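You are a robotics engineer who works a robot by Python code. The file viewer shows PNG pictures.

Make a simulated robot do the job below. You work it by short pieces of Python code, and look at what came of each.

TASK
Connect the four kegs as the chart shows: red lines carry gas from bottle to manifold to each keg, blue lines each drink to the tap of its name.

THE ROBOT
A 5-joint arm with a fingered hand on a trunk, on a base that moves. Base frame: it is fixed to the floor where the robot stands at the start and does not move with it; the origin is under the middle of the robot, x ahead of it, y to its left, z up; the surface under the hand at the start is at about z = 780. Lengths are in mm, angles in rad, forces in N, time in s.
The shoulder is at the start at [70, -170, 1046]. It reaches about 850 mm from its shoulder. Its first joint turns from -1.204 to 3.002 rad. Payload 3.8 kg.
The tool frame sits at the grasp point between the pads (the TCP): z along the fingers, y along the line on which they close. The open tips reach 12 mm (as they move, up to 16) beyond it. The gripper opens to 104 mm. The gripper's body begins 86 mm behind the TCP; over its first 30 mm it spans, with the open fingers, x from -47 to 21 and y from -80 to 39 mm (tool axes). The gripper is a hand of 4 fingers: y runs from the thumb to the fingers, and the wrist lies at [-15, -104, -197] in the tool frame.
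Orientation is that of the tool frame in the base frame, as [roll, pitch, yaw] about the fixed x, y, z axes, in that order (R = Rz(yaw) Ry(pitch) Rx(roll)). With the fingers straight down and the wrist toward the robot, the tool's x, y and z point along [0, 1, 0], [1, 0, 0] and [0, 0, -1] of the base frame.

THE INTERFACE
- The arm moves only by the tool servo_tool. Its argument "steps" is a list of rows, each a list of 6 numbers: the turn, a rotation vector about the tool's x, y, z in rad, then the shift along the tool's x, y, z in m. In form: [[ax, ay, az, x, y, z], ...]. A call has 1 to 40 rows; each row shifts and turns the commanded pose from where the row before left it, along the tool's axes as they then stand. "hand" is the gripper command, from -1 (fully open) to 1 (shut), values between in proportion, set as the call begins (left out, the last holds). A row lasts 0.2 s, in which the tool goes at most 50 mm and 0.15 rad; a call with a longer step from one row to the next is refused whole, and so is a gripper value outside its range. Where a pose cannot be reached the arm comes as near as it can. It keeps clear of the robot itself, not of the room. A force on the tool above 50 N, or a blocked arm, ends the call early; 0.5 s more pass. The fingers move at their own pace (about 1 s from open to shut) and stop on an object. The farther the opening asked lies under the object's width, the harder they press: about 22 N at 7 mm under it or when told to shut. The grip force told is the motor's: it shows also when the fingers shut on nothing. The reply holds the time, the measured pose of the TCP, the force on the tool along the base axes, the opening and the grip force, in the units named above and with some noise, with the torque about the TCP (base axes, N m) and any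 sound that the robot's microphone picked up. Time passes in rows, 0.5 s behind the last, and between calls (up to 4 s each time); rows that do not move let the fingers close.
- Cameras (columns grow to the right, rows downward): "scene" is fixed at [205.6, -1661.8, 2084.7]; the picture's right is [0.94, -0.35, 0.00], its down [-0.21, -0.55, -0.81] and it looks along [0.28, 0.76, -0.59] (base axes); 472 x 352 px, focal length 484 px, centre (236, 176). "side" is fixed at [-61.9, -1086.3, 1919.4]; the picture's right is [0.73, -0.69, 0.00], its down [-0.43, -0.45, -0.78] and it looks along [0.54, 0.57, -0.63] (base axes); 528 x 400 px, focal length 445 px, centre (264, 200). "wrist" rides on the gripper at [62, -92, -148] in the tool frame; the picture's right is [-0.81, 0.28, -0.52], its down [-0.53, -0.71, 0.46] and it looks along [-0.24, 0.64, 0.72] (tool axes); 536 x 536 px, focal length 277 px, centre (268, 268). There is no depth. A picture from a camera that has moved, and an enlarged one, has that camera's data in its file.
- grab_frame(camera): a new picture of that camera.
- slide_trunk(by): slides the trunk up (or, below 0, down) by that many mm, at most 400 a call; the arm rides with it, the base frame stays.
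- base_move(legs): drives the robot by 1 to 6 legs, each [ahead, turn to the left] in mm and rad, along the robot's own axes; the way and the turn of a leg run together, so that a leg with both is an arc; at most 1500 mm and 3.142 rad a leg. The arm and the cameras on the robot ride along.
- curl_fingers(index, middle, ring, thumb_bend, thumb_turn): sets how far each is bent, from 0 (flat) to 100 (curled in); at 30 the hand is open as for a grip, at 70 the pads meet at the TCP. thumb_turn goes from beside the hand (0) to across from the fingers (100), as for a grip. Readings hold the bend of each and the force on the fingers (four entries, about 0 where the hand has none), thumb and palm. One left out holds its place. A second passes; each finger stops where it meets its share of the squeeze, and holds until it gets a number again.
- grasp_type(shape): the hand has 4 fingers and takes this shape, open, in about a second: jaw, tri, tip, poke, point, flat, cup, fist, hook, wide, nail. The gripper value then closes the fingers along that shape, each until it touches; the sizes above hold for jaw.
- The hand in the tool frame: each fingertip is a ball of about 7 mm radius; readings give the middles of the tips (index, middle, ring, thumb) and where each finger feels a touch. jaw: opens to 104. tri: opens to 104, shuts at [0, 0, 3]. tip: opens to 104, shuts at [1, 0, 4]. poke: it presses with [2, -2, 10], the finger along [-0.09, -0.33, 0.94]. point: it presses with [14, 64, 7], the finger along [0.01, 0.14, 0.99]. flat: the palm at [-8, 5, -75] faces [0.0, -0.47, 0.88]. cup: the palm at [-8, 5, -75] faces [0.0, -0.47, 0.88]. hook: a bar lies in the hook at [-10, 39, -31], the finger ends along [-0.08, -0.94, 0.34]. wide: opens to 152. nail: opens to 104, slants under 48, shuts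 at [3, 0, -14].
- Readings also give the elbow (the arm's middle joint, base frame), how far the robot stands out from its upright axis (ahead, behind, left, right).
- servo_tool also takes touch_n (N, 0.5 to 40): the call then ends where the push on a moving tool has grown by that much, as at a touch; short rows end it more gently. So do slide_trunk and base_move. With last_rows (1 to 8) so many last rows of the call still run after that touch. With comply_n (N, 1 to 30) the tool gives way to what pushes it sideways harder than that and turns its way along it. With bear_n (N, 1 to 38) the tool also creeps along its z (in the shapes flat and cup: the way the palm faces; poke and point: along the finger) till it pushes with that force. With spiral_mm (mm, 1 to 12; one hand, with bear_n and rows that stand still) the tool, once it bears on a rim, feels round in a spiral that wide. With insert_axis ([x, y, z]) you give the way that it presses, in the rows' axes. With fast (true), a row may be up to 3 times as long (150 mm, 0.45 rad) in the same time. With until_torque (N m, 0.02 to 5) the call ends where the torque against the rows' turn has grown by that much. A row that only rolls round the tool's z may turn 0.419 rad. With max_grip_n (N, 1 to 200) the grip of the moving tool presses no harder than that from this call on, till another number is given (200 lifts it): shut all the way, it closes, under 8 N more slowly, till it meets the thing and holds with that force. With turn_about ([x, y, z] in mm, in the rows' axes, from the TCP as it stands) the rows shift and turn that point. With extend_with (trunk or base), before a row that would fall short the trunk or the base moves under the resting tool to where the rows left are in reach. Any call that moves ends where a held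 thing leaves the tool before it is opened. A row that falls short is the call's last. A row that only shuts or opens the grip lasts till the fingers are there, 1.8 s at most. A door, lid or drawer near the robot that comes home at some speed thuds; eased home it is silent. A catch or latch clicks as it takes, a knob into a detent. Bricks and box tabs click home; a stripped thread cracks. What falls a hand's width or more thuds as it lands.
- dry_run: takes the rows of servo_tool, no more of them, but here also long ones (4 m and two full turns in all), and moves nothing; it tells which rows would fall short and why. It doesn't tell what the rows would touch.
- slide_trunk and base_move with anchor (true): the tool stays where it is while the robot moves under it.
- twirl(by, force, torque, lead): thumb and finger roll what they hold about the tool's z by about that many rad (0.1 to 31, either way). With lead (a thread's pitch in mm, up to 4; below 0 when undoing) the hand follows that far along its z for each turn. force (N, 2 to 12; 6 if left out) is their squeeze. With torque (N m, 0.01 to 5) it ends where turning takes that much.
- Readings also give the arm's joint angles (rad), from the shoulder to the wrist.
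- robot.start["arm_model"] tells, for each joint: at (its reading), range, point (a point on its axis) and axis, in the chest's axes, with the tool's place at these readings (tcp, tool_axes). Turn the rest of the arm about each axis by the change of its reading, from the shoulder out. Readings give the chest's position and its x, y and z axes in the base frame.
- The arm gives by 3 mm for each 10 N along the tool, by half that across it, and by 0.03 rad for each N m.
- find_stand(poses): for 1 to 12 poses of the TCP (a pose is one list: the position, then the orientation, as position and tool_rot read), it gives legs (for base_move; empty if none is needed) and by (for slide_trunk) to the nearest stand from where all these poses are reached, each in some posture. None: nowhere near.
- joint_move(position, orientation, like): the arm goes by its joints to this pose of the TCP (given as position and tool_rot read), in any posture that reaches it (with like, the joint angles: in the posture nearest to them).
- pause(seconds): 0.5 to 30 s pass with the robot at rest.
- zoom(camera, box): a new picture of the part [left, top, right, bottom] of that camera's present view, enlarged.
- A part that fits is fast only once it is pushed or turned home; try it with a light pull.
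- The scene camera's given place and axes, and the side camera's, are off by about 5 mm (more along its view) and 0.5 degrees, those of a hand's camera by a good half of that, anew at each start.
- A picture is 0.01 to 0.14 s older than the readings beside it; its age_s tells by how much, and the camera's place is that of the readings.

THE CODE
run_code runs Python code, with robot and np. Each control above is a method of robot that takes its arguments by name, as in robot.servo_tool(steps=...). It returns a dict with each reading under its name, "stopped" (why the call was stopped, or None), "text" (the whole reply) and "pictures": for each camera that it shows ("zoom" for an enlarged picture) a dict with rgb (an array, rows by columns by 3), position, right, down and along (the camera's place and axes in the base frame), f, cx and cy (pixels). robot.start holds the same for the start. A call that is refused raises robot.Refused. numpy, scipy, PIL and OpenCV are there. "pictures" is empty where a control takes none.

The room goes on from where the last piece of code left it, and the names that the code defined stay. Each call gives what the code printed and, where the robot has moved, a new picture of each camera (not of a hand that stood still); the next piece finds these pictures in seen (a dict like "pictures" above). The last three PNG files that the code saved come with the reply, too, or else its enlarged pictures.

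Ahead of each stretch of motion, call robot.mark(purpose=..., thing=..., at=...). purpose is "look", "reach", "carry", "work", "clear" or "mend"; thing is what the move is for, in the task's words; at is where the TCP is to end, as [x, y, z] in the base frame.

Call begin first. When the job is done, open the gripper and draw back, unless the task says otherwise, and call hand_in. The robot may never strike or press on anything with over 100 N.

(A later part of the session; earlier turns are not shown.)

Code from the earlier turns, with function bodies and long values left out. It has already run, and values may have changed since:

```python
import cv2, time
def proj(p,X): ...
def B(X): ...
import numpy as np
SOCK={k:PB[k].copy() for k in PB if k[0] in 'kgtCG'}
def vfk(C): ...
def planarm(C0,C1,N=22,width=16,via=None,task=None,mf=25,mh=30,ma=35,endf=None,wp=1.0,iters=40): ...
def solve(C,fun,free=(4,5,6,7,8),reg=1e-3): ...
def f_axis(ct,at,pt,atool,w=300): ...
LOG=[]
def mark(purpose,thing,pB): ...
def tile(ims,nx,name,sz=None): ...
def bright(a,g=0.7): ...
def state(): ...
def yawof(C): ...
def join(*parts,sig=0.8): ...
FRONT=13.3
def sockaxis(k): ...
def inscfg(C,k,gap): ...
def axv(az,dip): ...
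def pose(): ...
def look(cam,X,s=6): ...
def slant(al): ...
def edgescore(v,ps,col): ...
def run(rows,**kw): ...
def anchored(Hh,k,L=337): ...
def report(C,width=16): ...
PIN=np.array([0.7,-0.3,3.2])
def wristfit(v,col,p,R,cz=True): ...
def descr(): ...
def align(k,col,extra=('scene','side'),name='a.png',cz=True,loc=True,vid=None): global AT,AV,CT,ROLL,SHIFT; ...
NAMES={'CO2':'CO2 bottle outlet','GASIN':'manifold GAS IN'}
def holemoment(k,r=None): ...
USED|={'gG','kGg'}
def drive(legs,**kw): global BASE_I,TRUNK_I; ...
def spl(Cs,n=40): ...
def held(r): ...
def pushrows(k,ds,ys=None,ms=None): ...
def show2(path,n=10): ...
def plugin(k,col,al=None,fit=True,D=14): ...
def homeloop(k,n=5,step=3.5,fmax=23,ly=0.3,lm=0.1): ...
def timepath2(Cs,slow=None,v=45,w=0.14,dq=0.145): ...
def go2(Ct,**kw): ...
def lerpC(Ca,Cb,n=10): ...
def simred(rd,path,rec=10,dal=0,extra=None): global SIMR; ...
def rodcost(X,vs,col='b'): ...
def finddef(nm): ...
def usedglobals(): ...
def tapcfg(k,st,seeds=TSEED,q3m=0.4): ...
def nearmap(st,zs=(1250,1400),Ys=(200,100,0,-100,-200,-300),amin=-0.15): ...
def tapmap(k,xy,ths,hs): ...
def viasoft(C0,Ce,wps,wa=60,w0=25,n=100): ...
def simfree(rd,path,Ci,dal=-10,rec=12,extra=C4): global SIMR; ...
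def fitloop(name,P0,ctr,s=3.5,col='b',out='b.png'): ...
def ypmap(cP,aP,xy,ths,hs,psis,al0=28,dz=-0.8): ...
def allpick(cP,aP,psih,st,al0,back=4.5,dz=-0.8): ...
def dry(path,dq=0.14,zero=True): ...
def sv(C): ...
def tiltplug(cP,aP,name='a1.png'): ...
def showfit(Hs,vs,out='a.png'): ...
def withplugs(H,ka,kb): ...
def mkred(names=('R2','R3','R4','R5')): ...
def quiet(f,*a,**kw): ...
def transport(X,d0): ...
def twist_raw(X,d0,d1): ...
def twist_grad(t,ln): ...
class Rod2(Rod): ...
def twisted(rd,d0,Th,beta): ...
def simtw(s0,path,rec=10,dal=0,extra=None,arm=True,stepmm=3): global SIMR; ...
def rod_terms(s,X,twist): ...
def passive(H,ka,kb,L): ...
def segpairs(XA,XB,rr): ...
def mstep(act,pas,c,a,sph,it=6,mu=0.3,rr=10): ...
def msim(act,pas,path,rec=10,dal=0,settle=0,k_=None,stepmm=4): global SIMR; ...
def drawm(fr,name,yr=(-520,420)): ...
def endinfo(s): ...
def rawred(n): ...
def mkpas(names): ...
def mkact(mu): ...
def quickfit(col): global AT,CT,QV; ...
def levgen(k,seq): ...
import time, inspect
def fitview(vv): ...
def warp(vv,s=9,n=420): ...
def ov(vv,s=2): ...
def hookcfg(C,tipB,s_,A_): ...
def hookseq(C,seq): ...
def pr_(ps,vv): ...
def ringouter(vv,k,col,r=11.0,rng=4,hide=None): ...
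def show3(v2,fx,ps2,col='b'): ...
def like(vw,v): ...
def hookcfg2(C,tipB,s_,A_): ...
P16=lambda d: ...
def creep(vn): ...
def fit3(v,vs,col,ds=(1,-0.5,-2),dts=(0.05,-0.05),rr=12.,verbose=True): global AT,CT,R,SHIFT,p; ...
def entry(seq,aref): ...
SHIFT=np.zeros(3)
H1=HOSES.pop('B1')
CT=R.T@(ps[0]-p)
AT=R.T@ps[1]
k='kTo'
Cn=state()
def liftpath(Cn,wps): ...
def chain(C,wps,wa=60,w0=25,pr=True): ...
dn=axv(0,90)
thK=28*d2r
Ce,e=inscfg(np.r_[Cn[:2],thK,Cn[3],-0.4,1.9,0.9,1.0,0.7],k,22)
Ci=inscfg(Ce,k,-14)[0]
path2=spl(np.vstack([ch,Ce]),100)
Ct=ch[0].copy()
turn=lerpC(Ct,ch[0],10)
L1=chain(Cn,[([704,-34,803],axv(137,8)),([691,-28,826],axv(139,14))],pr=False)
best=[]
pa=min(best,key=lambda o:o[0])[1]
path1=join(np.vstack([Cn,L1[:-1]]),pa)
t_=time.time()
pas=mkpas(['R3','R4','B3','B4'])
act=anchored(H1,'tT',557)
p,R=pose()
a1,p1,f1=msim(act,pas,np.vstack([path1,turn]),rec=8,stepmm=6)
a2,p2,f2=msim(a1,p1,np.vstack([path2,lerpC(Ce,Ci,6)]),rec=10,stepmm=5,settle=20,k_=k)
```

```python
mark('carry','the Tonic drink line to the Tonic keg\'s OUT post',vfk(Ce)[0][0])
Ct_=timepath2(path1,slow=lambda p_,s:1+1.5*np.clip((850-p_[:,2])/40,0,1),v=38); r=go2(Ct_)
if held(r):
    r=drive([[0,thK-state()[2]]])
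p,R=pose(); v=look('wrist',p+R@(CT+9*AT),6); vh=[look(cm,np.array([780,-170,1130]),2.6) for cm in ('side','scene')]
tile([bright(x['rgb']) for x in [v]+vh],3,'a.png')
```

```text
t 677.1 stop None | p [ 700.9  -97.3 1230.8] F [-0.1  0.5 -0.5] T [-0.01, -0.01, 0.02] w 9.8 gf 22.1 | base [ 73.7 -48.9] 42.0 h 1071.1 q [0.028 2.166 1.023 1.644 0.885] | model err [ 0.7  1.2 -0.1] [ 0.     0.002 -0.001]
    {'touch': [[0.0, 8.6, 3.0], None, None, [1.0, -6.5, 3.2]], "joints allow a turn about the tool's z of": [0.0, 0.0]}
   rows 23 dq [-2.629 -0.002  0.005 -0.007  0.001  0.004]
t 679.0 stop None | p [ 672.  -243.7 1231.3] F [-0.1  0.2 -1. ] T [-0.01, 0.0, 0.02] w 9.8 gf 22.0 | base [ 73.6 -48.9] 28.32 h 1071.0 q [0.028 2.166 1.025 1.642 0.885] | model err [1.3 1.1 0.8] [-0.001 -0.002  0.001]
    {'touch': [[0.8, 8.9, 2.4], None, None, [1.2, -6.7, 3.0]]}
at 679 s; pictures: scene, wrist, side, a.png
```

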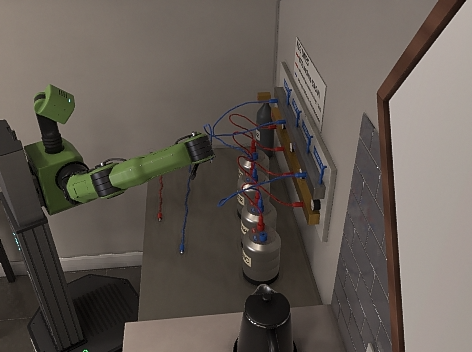

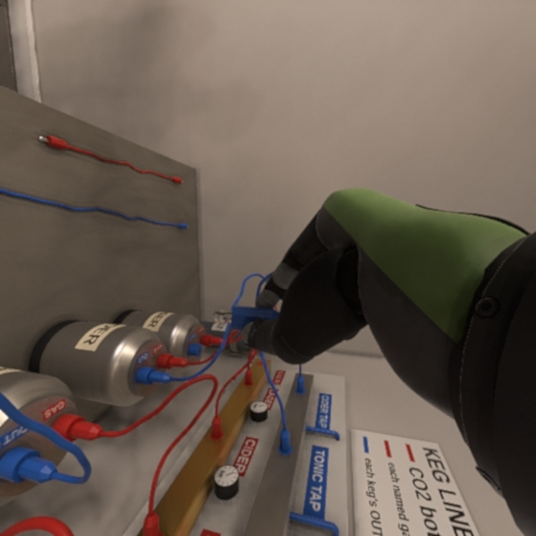

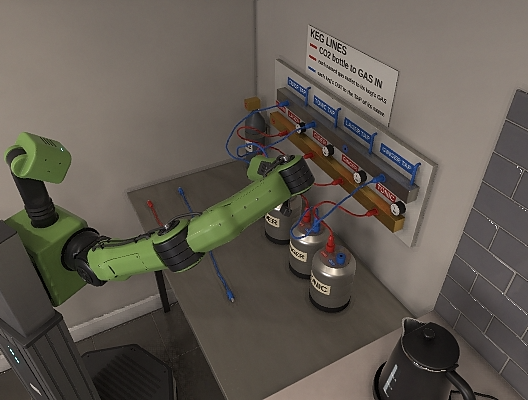

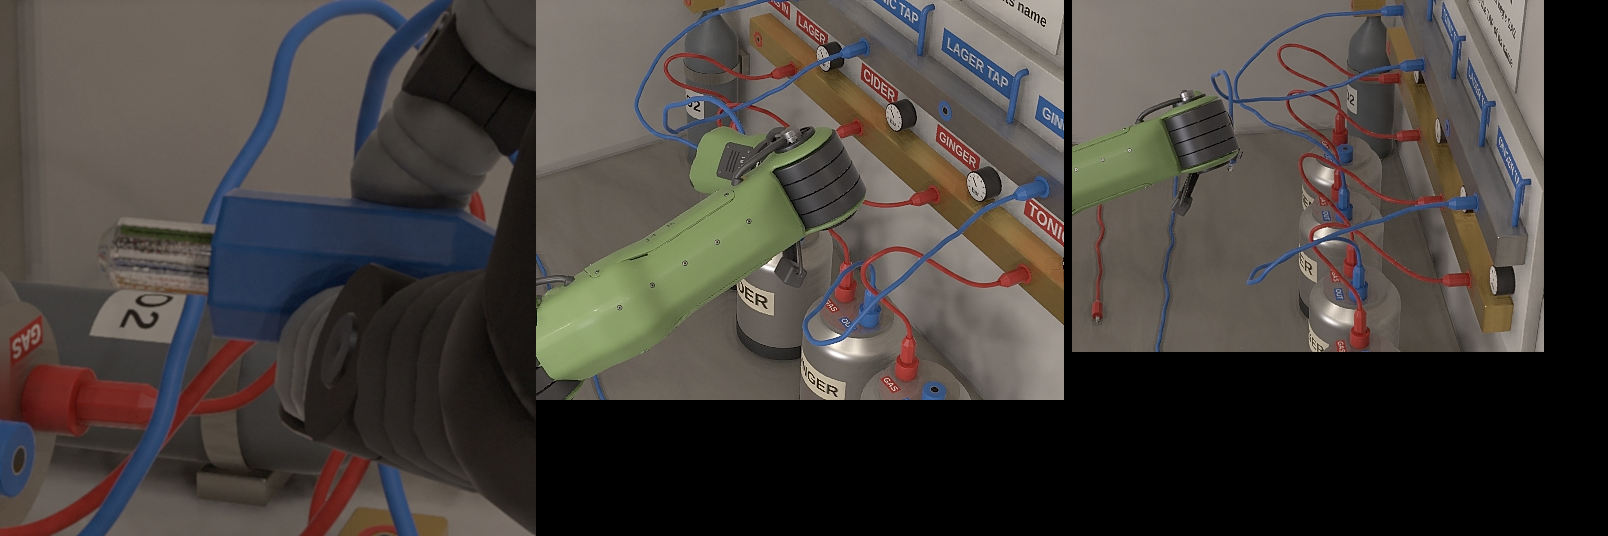

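```python
vh=[look(cm,np.array([740,-40,1200]),6) for cm in ('side','scene')]
ims=[]
for x in vh:
    im=cv2.resize(bright(x['rgb']),None,fx=1.5,fy=1.5,interpolation=cv2.INTER_CUBIC)
    for u,w in proj(x,a1.X)*1.5: cv2.circle(im,(int(u),int(w)),2,(255,255,0),-1)
    ims.append(im)
tile(ims,2,'a.png')
p,R=pose(); ps=wristfit(v,'b',p,R,True)[0][0]; CT=R.T@(ps[0]-p); AT=R.T@ps[1]; print(descr(),'score %.2f'%edgescore(v,ps,'b'))
```

```text
in hand [ 3.2 -0.3  6.4] slant 39.7 yaw -6.6 score 0.87
at 679 s; pictures: a.png
```

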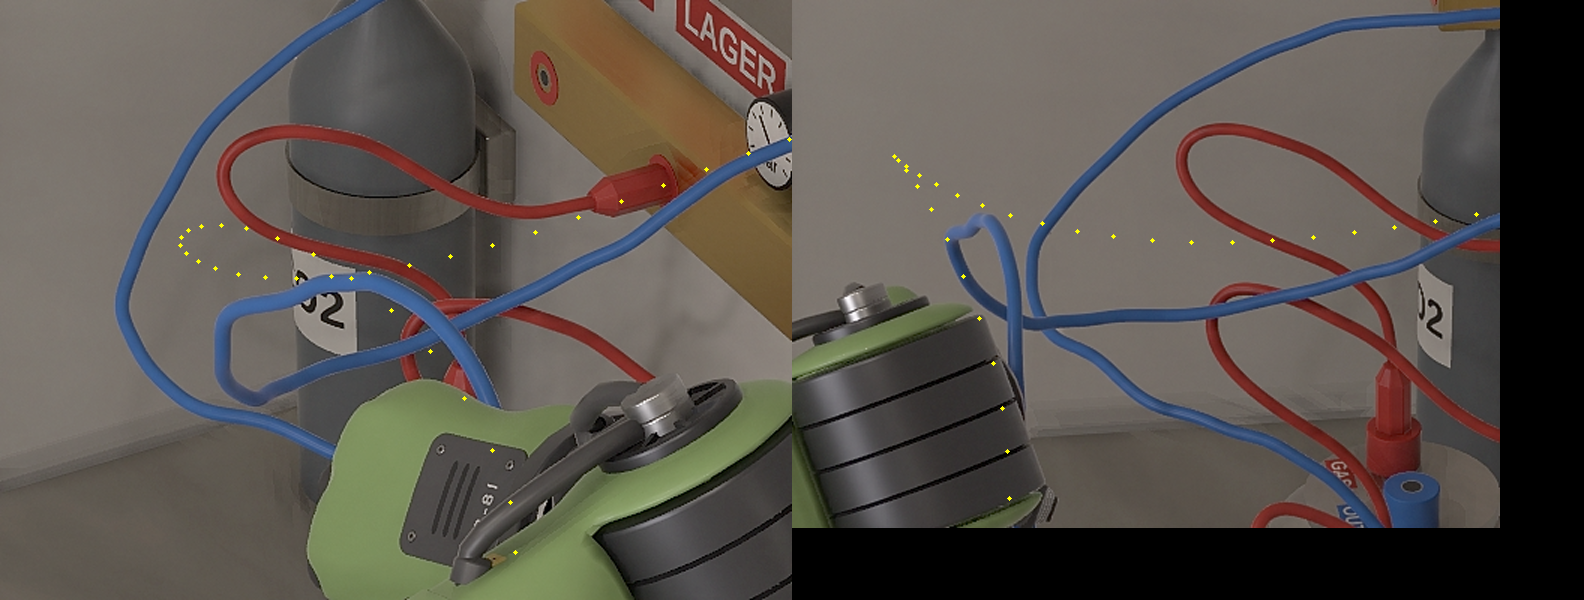

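```python
Cn=state(); Ce,e=inscfg(np.r_[Cn[:4],Ce[4:]],k,20)
ch=chain(Ce,[([822,-410,1076],dn),([812,-436,1148],dn),([788,-433,1222],dn),([748,-385,1258],dn),([705,-310,1255],dn)],pr=False)[::-1]
path2=spl(np.vstack([Cn,ch,Ce]),100); print(e,report(path2,12),min(sv(C) for C in path2))
Ct_=timepath2(path2,slow=lambda p_,s:1+0.9*np.clip((s-0.55)/0.2,0,1),v=38); r=go2(Ct_)
p,R=pose(); Xw=SOCK[k]+[0,0,25]; v=look('wrist',Xw,4.5); vs=[look(cm,Xw,14) for cm in ('scene','side')]
tile([bright(x['rgb']) for x in [v]+vs],3,'a.png')
```

```text
2.1518648453741773e-05 fing 63@99 hand 113@99 arm 108@93 body 246@0 self 237@29 cam 64@36 hose -5@78 jlim 0.28 0.4557651875843111
t 683.3 stop None | p [ 825.8 -387.2 1044.8] F [ 0.1  0.1 -0.7] T [0.01, -0.02, 0.01] w 8.5 gf 22.2 | base [ 73.4 -49.1] 28.31 h 1071.1 q [-0.356  1.895  0.754  1.194  0.724] | model err [ 0.3  0.7 -0.9] [0.002 0.002 0.001]
    {'touch': [[-0.7, 9.1, 4.2], None, None, [0.9, -6.7, 3.5]], "joints allow a turn about the tool's z of": [0.0, 0.0]}
   rows 17 dq [-0.465  0.003 -0.002 -0.001  0.002  0.003]
at 684 s; pictures: scene, wrist, side, a.png
```

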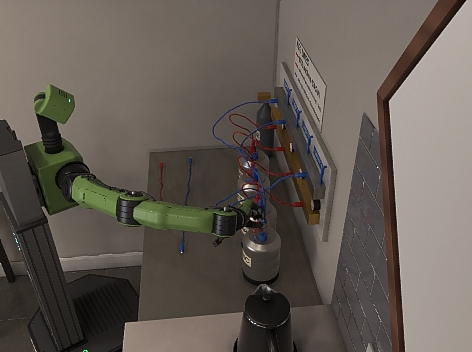

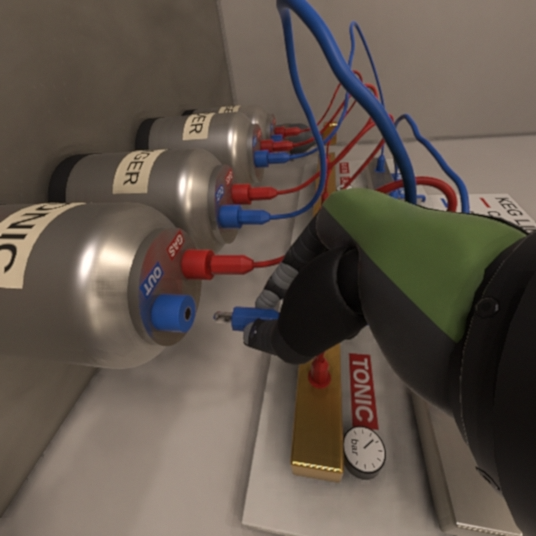

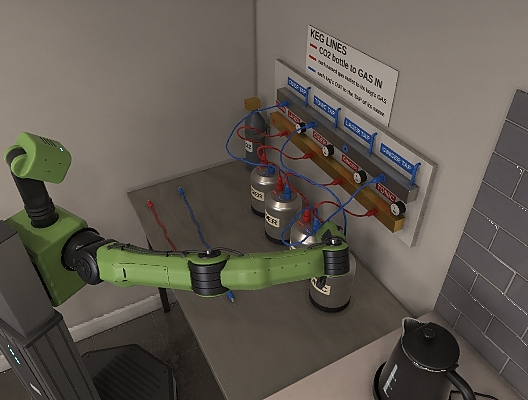

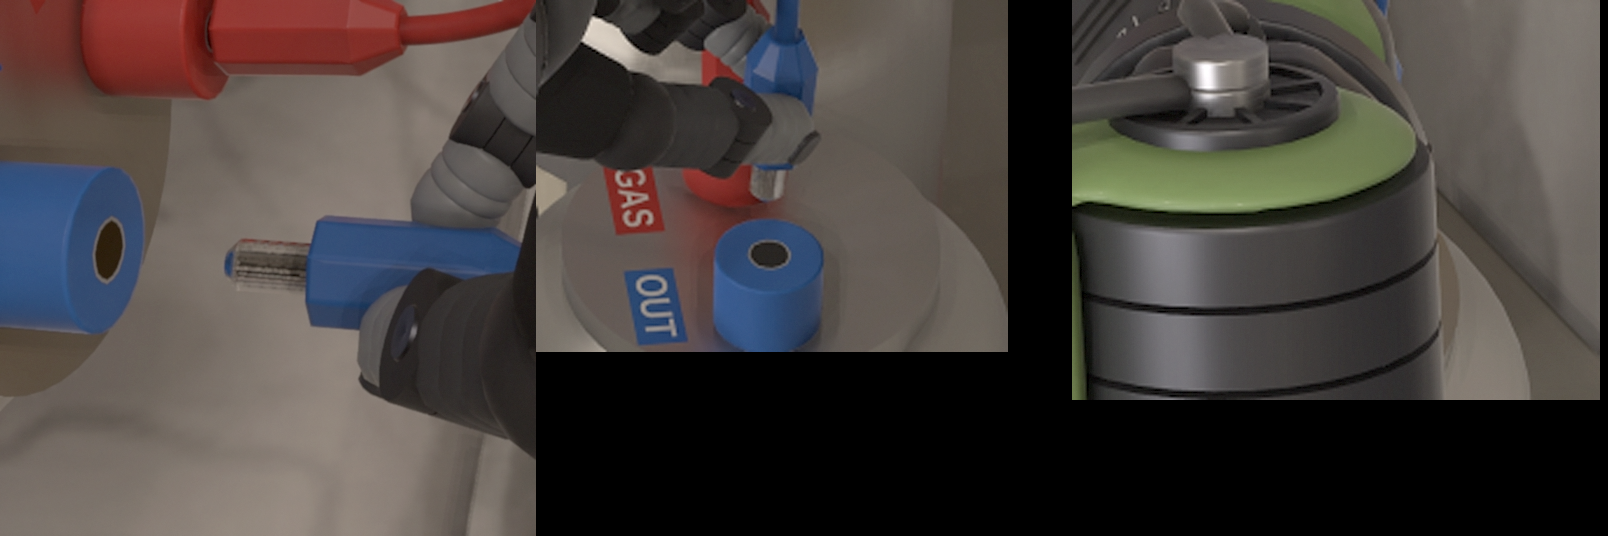

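```python
ps=align(k,'b')
```

```text
holes ['kTo'] tool shift [ 1.1 -0.7  0.8] rot [ 0.0001 -0.0004 -0.0004] res 0.1
hole: wrist [ 0. -0.  0.] 1.31 | wrist only tip [ 0.9 -0.  20. ] score 0.88 | depth by 27 points: -3.0 profile 5 7 16 20 18 12 4 3 2 1 1 1 2
in hand [ 3.3 -0.4  6.2] slant 37.0 yaw -6.9 mid 0.6 | tip - hole [-1.4 -1.7 20.9] axis [-0.047 -0.004 -0.999]
at 684 s; pictures: a.png
```

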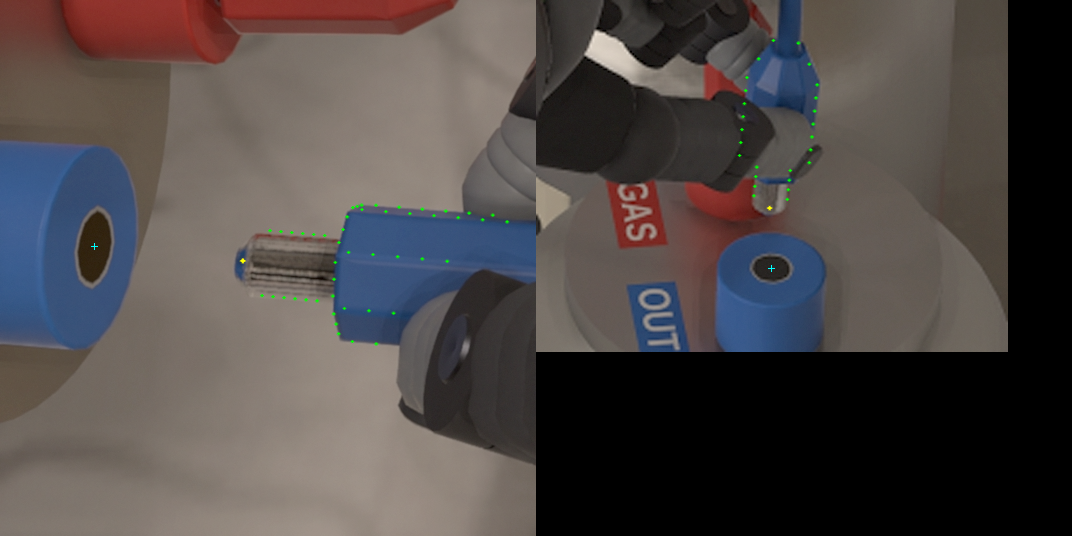

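```python
r=plugin(k,'b',None,fit=False)
```

```text
fing 45@4 hand 93@4 arm 106@4 body 246@0 self 259@0 cam 90@4 hose 15@1 jlim 0.67
t 684.7 stop None | p [ 827.7 -384.1 1026.7] F [-0.2  0.9 -0.5] T [0.01, 0.0, 0.01] w 8.5 gf 21.6 | base [ 73.6 -49.2] 28.31 h 1071.1 q [-0.344  1.85   0.794  1.162  0.642] | model err [ 1.2  2.2 -0. ] [-0.     0.001 -0.001]
    {'touch': [[-0.1, 9.3, 3.7], None, None, [1.2, -6.8, 2.8]], "joints allow a turn about the tool's z of": [0.0, 0.0]}
in hand [ 3.3 -0.5  6.6] slant 35.3 yaw -8.3 score 0.82 tip - hole [ 1.  -0.1  2.2] axis [-0.028 -0.034 -0.999]
t 686.9 stop None | p [ 824.2 -386.4 1019.9] F [-0.3  0.3  3.7] T [0.0, -0.05, -0.05] w 8.4 gf 21.8 | base [ 74.3 -47.9] 28.31 h 1071.3 q [-0.309  1.801  0.81   1.157  0.606] | model err [-0.6  0.1  1.7] [-0.002 -0.006  0.002]
    {'touch': [[-0.3, 8.7, 4.0], None, None, [0.2, -6.8, 2.8]], "joints allow a turn about the tool's z of": [0.0, 0.0]}
in hand [ 2.4 -0.2  6.2] slant 38.3 yaw -8.5 score 0.88 tip - hole [ 0.9 -0.5 -4.9] axis [ 0.057  0.005 -0.998]
depth 4.9 push 3.7 side(y) 0.9 side(m) -0.3 | moment about m -9 about y -49
m shift 1.1
t 689.1 stop None | p [ 825.9 -387.2 1010.9] F [-1.7  2.  12.7] T [0.08, -0.09, 0.02] w 7.9 gf 22.0 | base [ 73.6 -45.7] 28.31 h 1070.9 q [-0.316  1.787  0.819  1.138  0.592] | model err [ 0.6 -1.4  3. ] [-0.002 -0.004 -0.002]
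    {'touch': [[0.1, 10.3, 4.0], None, None, [-1.6, -5.9, 3.3]], "joints allow a turn about the tool's z of": [0.0, 0.0]}
heard None depth 14.5 push 12.7 side(y) 4.0 side(m) -1.4 | moment about m 9 about y -67
at 689 s; pictures: scene, wrist, side, a1.png, a2.png, a.png
```

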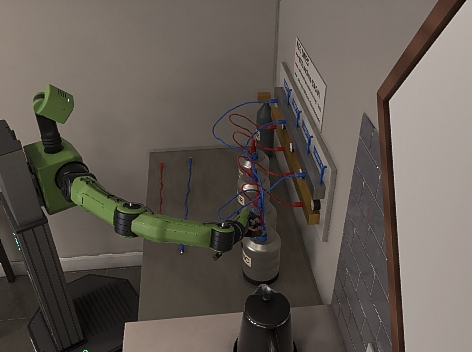

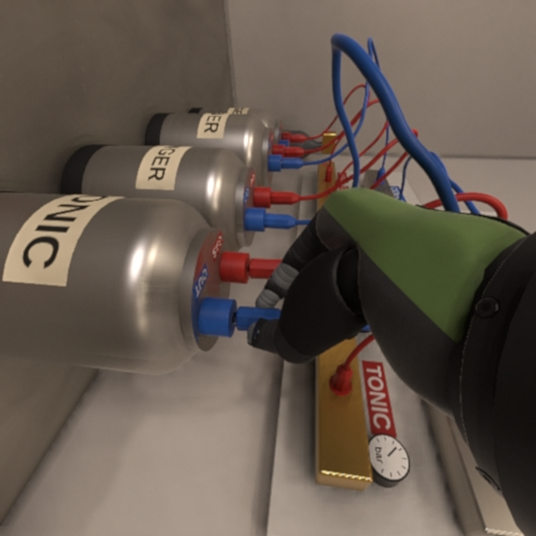

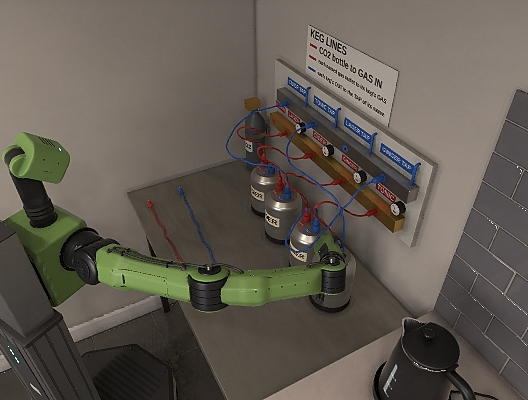

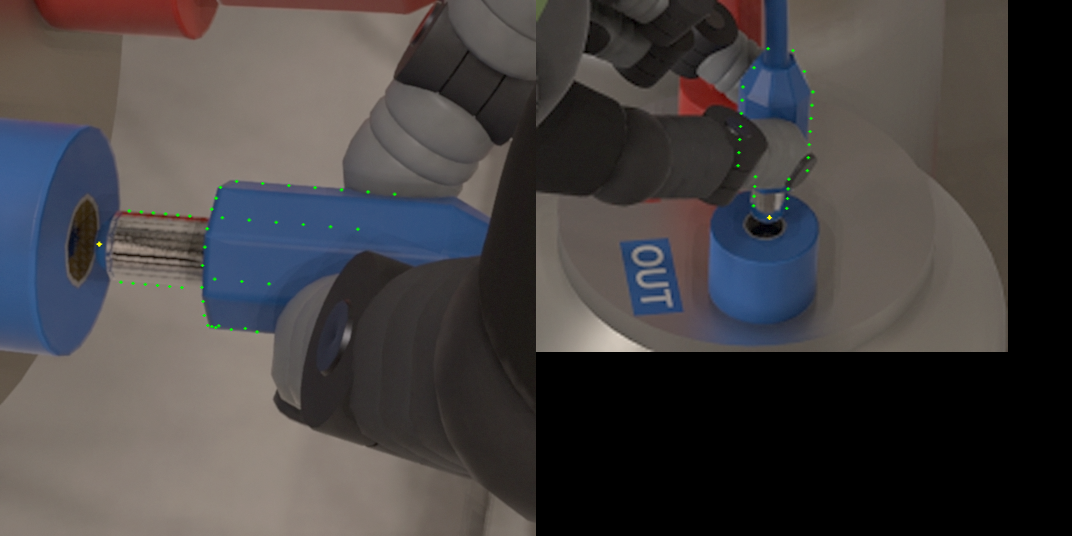

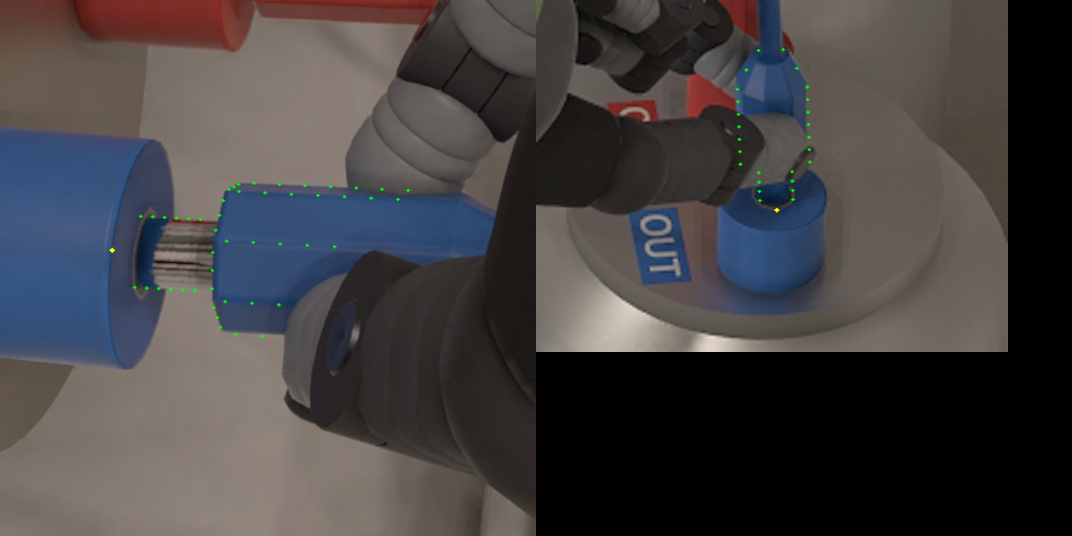

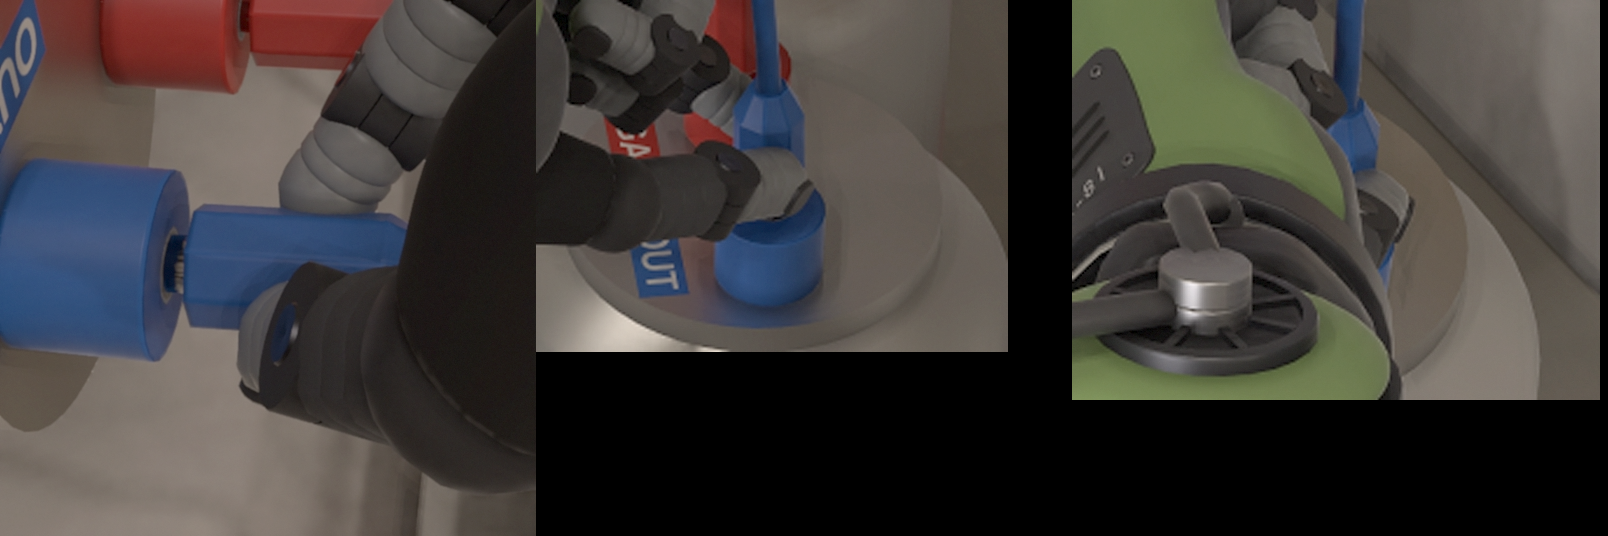

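```python
r=homeloop(k,n=3,step=3.5)
```

```text
t 689.9 stop None | p [ 824.1 -387.1 1007. ] F [ 2.4  3.2 13.4] T [0.11, -0.08, 0.01] w 7.6 gf 21.7 | base [ 72.7 -46.8] 28.33 h 1071.6 q [-0.318  1.78   0.817  1.141  0.585] | model err [0.5 1.  2.2] [-0.002 -0.003  0.   ]
    {'touch': [[0.3, 9.9, 3.4], None, None, [-1.0, -5.0, 3.2]], "joints allow a turn about the tool's z of": [0.0, 0.0], 'heard': 'snap'}
   dy -0.2 dm -1.4 heard snap depth 18.4 push 13.4 side(y) 4.9 side(m) 2.7 | moment about m 19 about y 49
t 691.5 stop None | p [ 825.7 -387.8 1010.1] F [ 2.9  0.1 -0.3] T [-0.08, -0.06, -0.01] w 7.3 gf 22.1 | base [ 75.8 -47.9] 28.3 h 1071.9 q [-0.316  1.791  0.813  1.152  0.597] | model err [-0.1  0.1 -1. ] [0.001 0.001 0.002]
    {'touch': [[0.6, 8.4, 4.1], None, None, [1.2, -6.0, 3.0]], "joints allow a turn about the tool's z of": [0.0, 0.0]}
pull 0.3 depth 13.2 None
at 692 s; pictures: scene, wrist, side, a.png
```

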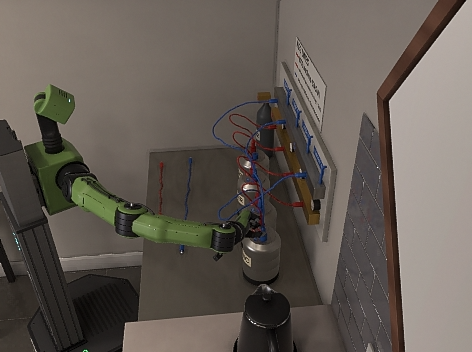

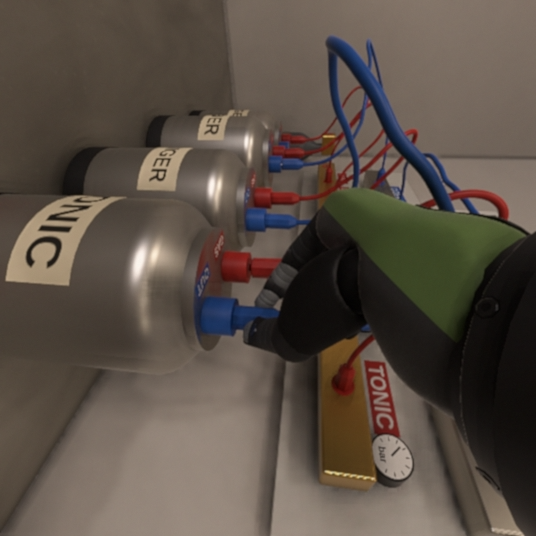

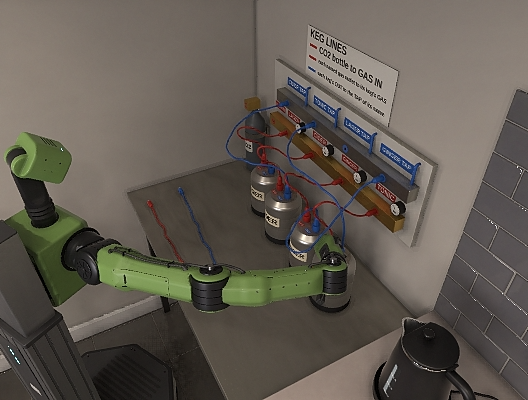

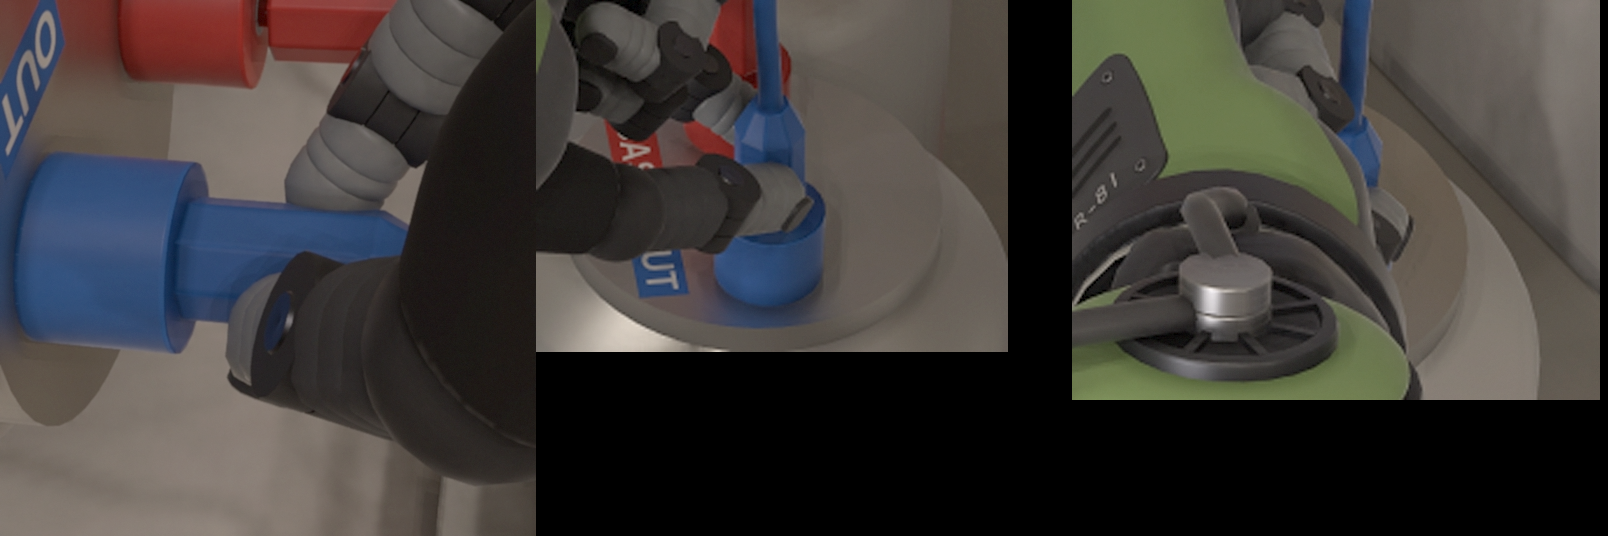

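```python
ims=[]
for kk in ('kTo','kTg','kGo','kGg','kCo','kCg'):
    vv=look('wrist',SOCK[kk]+[0,0,4],8 if kk[1]=='T' else 14); im=bright(vv['rgb']); cv2.putText(im,kk,(5,25),0,0.8,(255,255,255),2); ims.append(im); print(kk,'px/mm %.1f'%(vv['f']/((SOCK[kk]-vv['position'])@vv['along'])),vv['position'].round())
tile(ims,3,'a.png')
for i,r_ in enumerate(LOG):
    if r_.get('heard'): print(i,r_['time_s'],r_['heard'],B(r_['position']).round(),B(r_['ft_force']).round(1))
```

```text
kTo px/mm 11.9 [ 684. -501. 1033.]
kTg px/mm 9.8 [ 684. -501. 1033.]
kGo px/mm 12.7 [ 684. -501. 1033.]
kGg px/mm 11.3 [ 684. -501. 1033.]
kCo px/mm 8.7 [ 684. -501. 1033.]
kCg px/mm 8.0 [ 684. -501. 1033.]
14 62.7 snap [ 952. -186. 1088.] [-16.4  -0.6  -2.3]
35 109.5 snap [ 840. -188. 1011.] [-0.5  4.  11.2]
45 147.2 thud, thud [ 835. -318. 1390.] [ 0.8 -0.1 -0.5]
73 225.5 snap [ 952. -354. 1088.] [-14.6  -3.3   0.1]
81 261.1 snap [ 828. -335. 1008.] [-1.5  3.1 12.7]
102 317.3 snap [ 945.  156. 1086.] [-11.2  -2.9   0.2]
116 350.0 snap [ 875.  154. 1001.] [ 3.2  5.7 12.1]
125 375.1 snap [ 947.  -12. 1087.] [-11.5  -5.4   1.5]
147 417.3 snap [ 845.   -4. 1006.] [-0.3  3.2 14.8]
159 447.7 snap [ 946.  154. 1208.] [-13.7  -4.2  -5.7]
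172 484.2 snap [ 844.  -55. 1008.] [1.8 5.1 9.7]
185 528.0 snap [ 946. -354. 1208.] [-13.3  -3.2  -2.5]
199 566.9 snap [ 839. -236. 1010.] [0.1 2.2 9.1]
218 653.3 snap [ 940.  -19. 1206.] [-14.4  -3.1  -4.1]
231 689.9 snap [ 824. -387. 1007.] [ 2.4  3.2 13.4]
at 692 s; pictures: a.png
```

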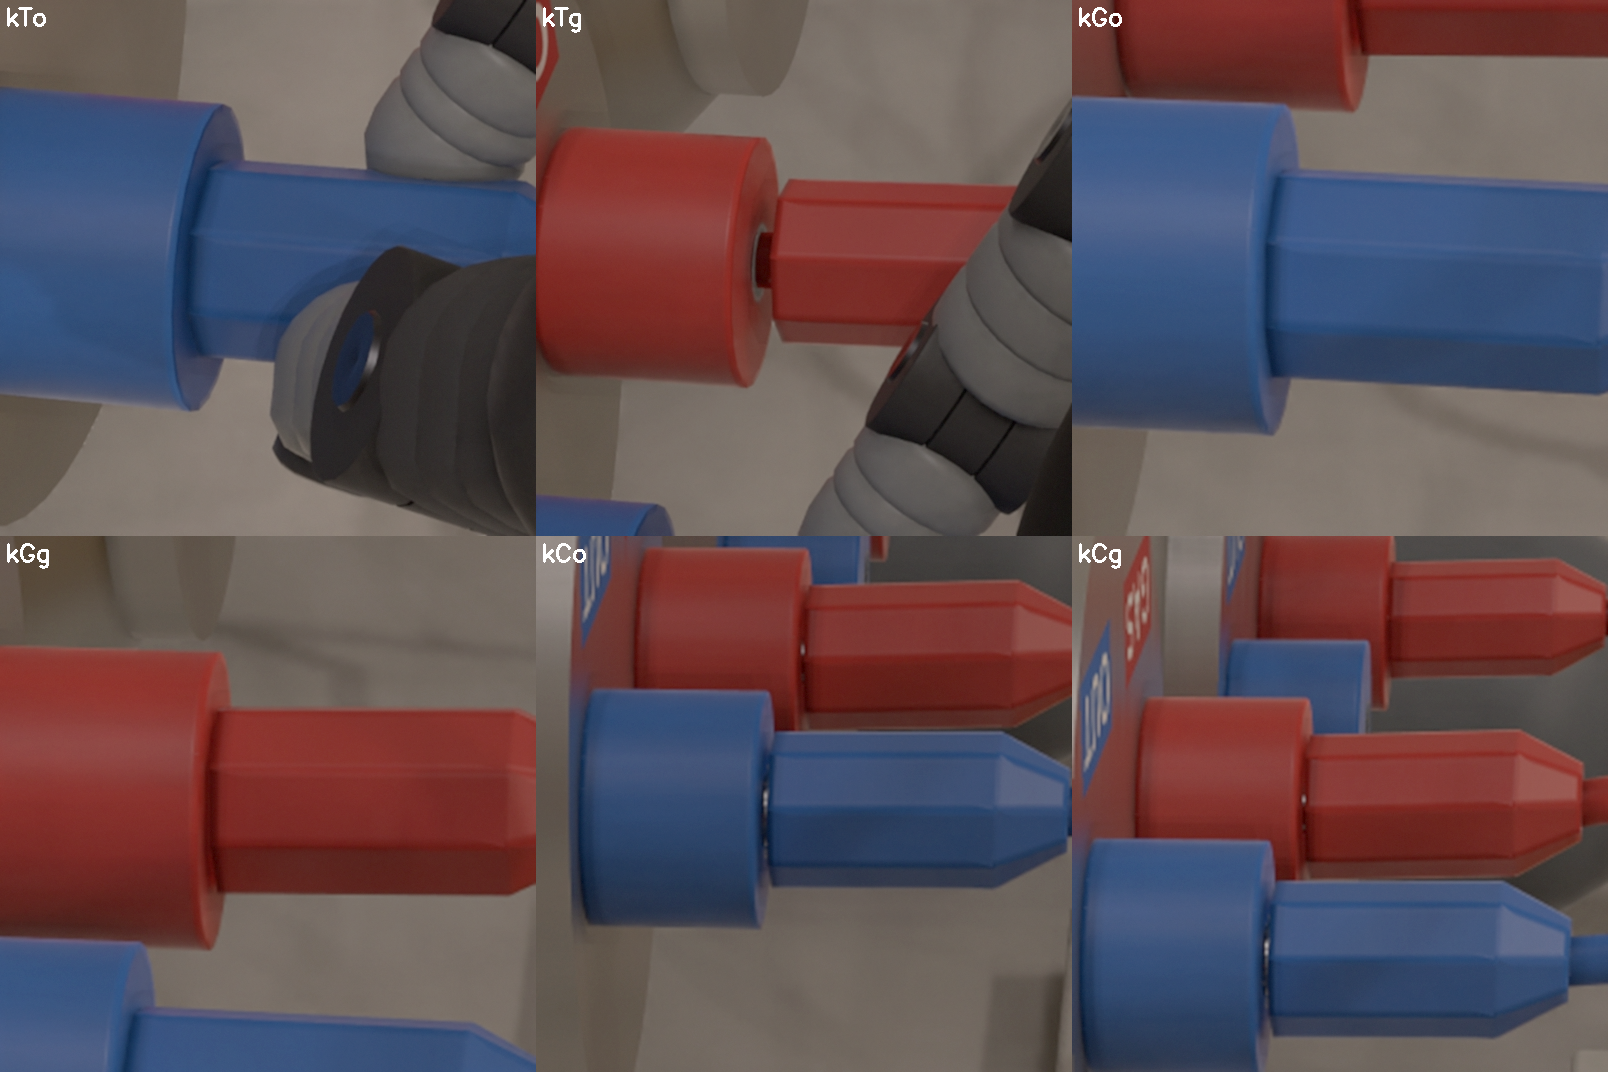

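```python
for i0,kk in ((14,'gG'),(35,'kGg'),(73,'gT'),(81,'kTg'),(102,'gL'),(116,'kLg'),(125,'gC'),(147,'kCg'),(159,'tC'),(172,'kCo'),(185,'tG'),(199,'kGo'),(218,'tT')):
    s=kk
    for r_ in LOG[i0-1:i0+4]:
        if r_['gripper_force']>1: s+=' | d %.1f F %.1f %s'%((B(r_['position'])-B(LOG[i0]['position']))@sockaxis(kk),B(r_.get('mean force',r_['ft_force']))@sockaxis(kk),r_.get('heard') or '')
    print(s)
ims=[]
for kk in ('gT','gG','gC','gL','tG','tT','tC'):
    vv=look('scene',SOCK[kk]-[12,0,0],22); im=bright(vv['rgb']); cv2.putText(im,kk,(5,25),0,0.8,(255,255,255),2); ims.append(im)
tile(ims,4,'a.png')
```

```text
gG | d -6.2 F -8.2  | d 0.0 F -16.4 snap | d -2.4 F -5.7  | d -4.1 F 4.1 
kGg | d -4.9 F -11.3  | d 0.0 F -11.2 snap | d -4.4 F 4.4 
gT | d -7.5 F -6.0  | d 0.0 F -14.6 snap | d -4.7 F 6.8 
kTg | d -11.5 F -3.8  | d 0.0 F -12.7 snap | d -6.1 F 10.2 
gL | d -8.5 F -5.0  | d 0.0 F -11.2 snap | d -2.8 F 3.2 
kLg | d -4.8 F -12.7  | d 0.0 F -12.1 snap | d -2.3 F 1.9 
gC | d -12.0 F -3.3  | d 0.0 F -11.5 snap | d -3.8 F 7.0 
kCg | d -2.3 F -13.3  | d 0.0 F -14.8 snap | d -2.3 F 0.8  | d -3.8 F 5.4 
tC | d -10.2 F -3.4  | d 0.0 F -13.7 snap | d -4.6 F 4.7 
kCo | d -3.8 F -11.3  | d 0.0 F -9.7 snap | d -1.8 F 3.3 
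tG | d -3.9 F -15.1  | d 0.0 F -13.3 snap | d -3.6 F 5.6 
kGo | d -10.4 F -3.2  | d 0.0 F -9.1 snap | d -1.2 F 3.5 
tT | d -7.7 F -4.2  | d 0.0 F -14.4 snap | d -3.0 F 4.6
at 692 s; pictures: a.png
```

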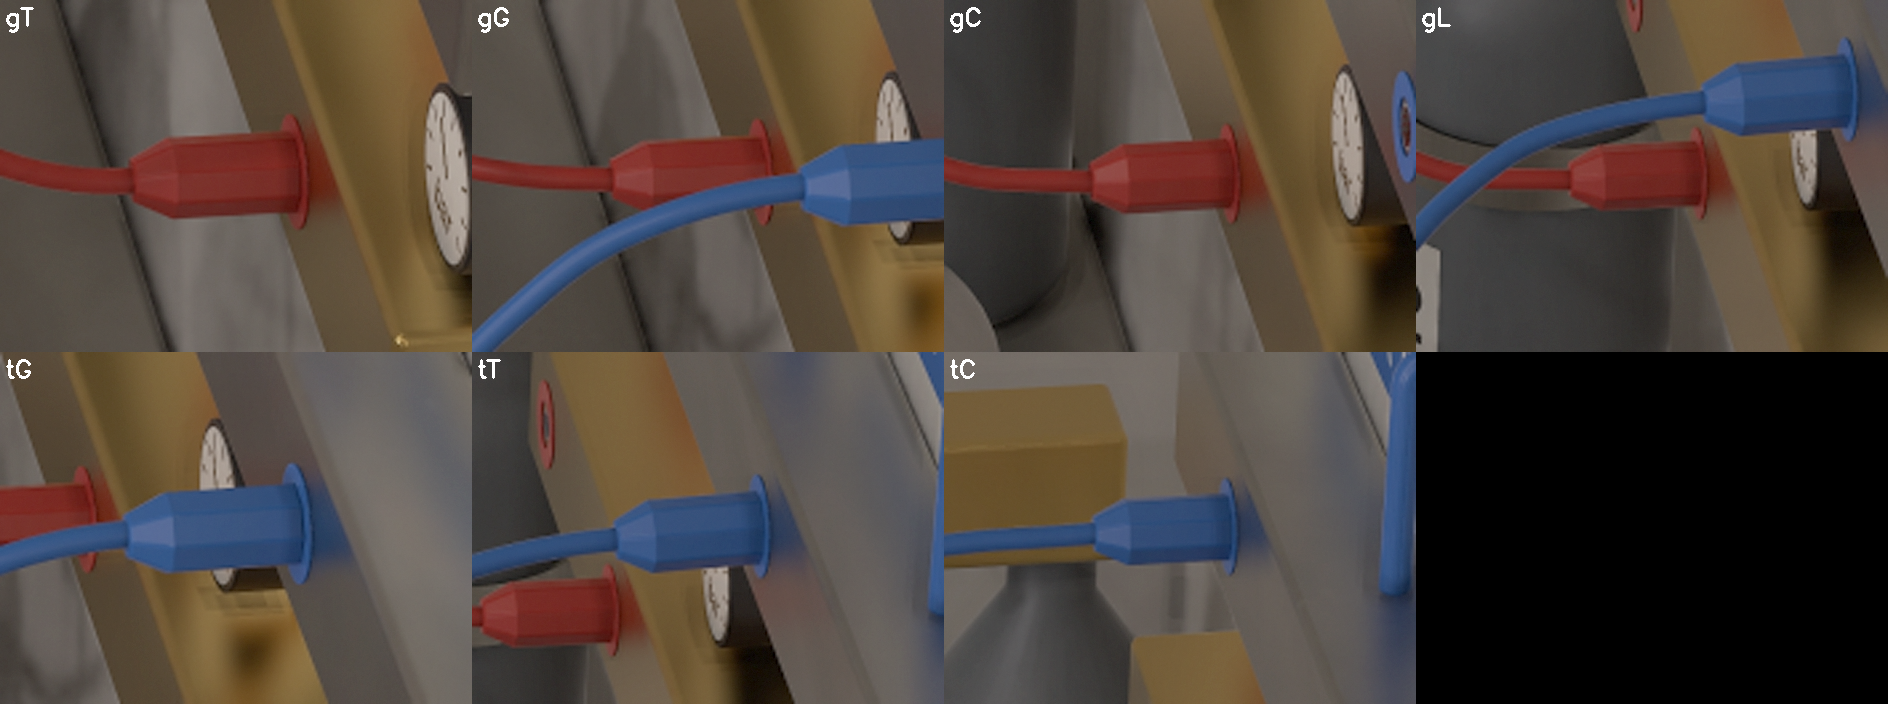

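```python
v0_=look('wrist',SOCK[k]+[0,0,4],8)
mark('work','light pull on the plug in the '+NAMES[k],pose()[0]-2*sockaxis(k))
r=run(pushrows(k,np.array([-1.2,-2.4]),None,np.array([0.8,1.6])))
v1_=look('wrist',SOCK[k]+[0,0,4],8); tile([bright(v0_['rgb']),bright(v1_['rgb'])],2,'a.png'); print(holemoment(k))
```

```text
t 692.3 stop None | p [ 826.3 -388.6 1011.9] F [ 0.4 -0.8 -5.7] T [-0.1, 0.0, 0.03] w 7.0 gf 21.8 | base [ 75.2 -49. ] 28.29 h 1070.9 q [-0.316  1.796  0.815  1.147  0.602] | model err [ 0.2 -0.3 -0.2] [0.002 0.001 0.   ]
    {'touch': [[0.7, 9.6, 3.8], None, None, [2.4, -7.1, 4.0]], "joints allow a turn about the tool's z of": [0.0, 0.0]}
push -5.7 side(y) -1.7 side(m) 0.3 | moment about m -63 about y -17
at 692 s; pictures: scene, wrist, side, a.png
```

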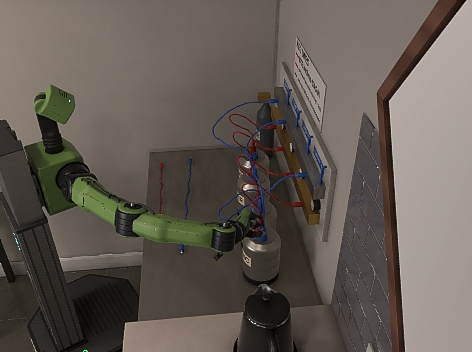

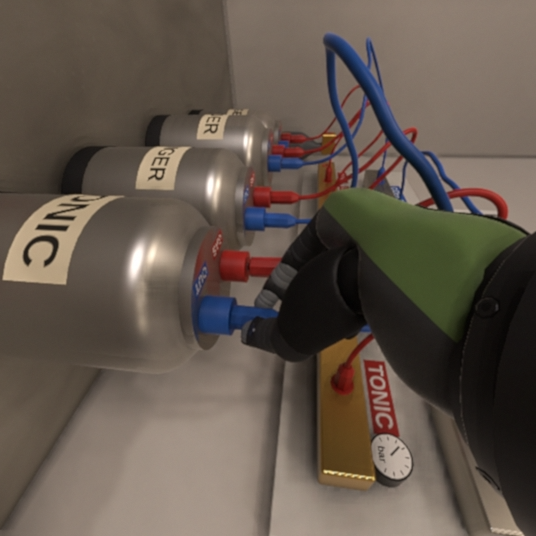

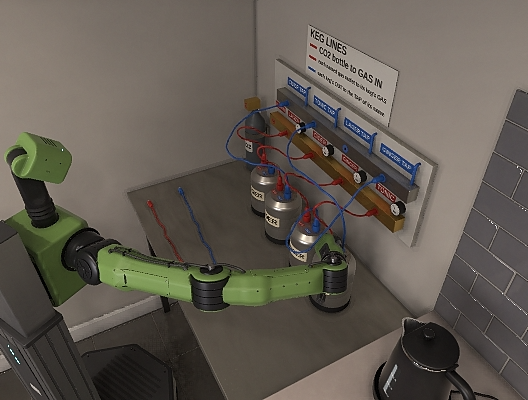

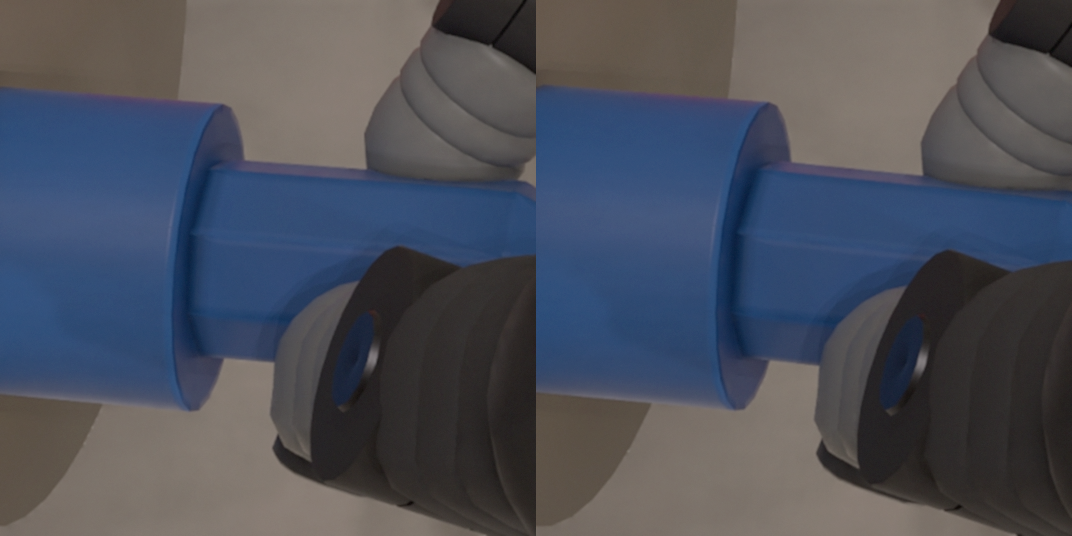

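```python
Hb=fitloop('B1',a2.X[1:-3],[840,-210,1130],s=3.2,out='a0.png')
Hg=fitloop('B3',p2[2].X[1:-3],[800,-320,1120],s=4,out='a1.png')
print(SOCK['kTg'],SHIFT); k='kTg'; vv=look('wrist',SOCK[k]+[0,0,4],8); print(proj(vv,SOCK[k]-SHIFT),proj(vv,SOCK[k]-SHIFT+[0,0,2.9]))
Cn=state(); AT=slant(38); CT=PIN+4*AT
USED.discard(k); Cg,e=solve(Cn,f_axis(SOCK[k]+[0,0,FRONT+2.9]-SHIFT,dn,CT,AT)); print(e,Cg[4:].round(2),yawof(Cg),report(Cg,26)); USED.add(k)
```

```text
[[830.0, -386.0, 1026.0], [829.0, -384.0, 1093.0], [823.0, -358.0, 1153.0], [808.0, -304.0, 1178.0], [807.0, -239.0, 1175.0], [800.0, -172.0, 1174.0], [812.0, -106.0, 1174.0], [850.0, -50.0, 1184.0], [906.0, -18.0, 1201.0]] 559
[[842.0, -239.0, 1027.0], [797.0, -251.0, 1077.0], [730.0, -279.0, 1057.0], [686.0, -334.0, 1044.0], [686.0, -397.0, 1088.0], [700.0, -418.0, 1150.0], [767.0, -383.0, 1177.0], [842.0, -368.0, 1162.0], [905.0, -351.0, 1195.0]] 648
[ 829.96377709 -333.80367109  991.55212592] [ 1.10627306 -0.70022357  0.87886884]
[221.20472968 252.11368164] [249.3116794  253.80019695]
5.2473067063581526e-05 [-0.4   1.92  0.91  1.13  0.55] 14.140893447781995 fing 31@0 hand 81@0 arm 145@0 body 245@0 self 258@0 cam 90@0 hose -4@0 jlim 0.65
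at 692 s; pictures: a0.png, a1.png
```

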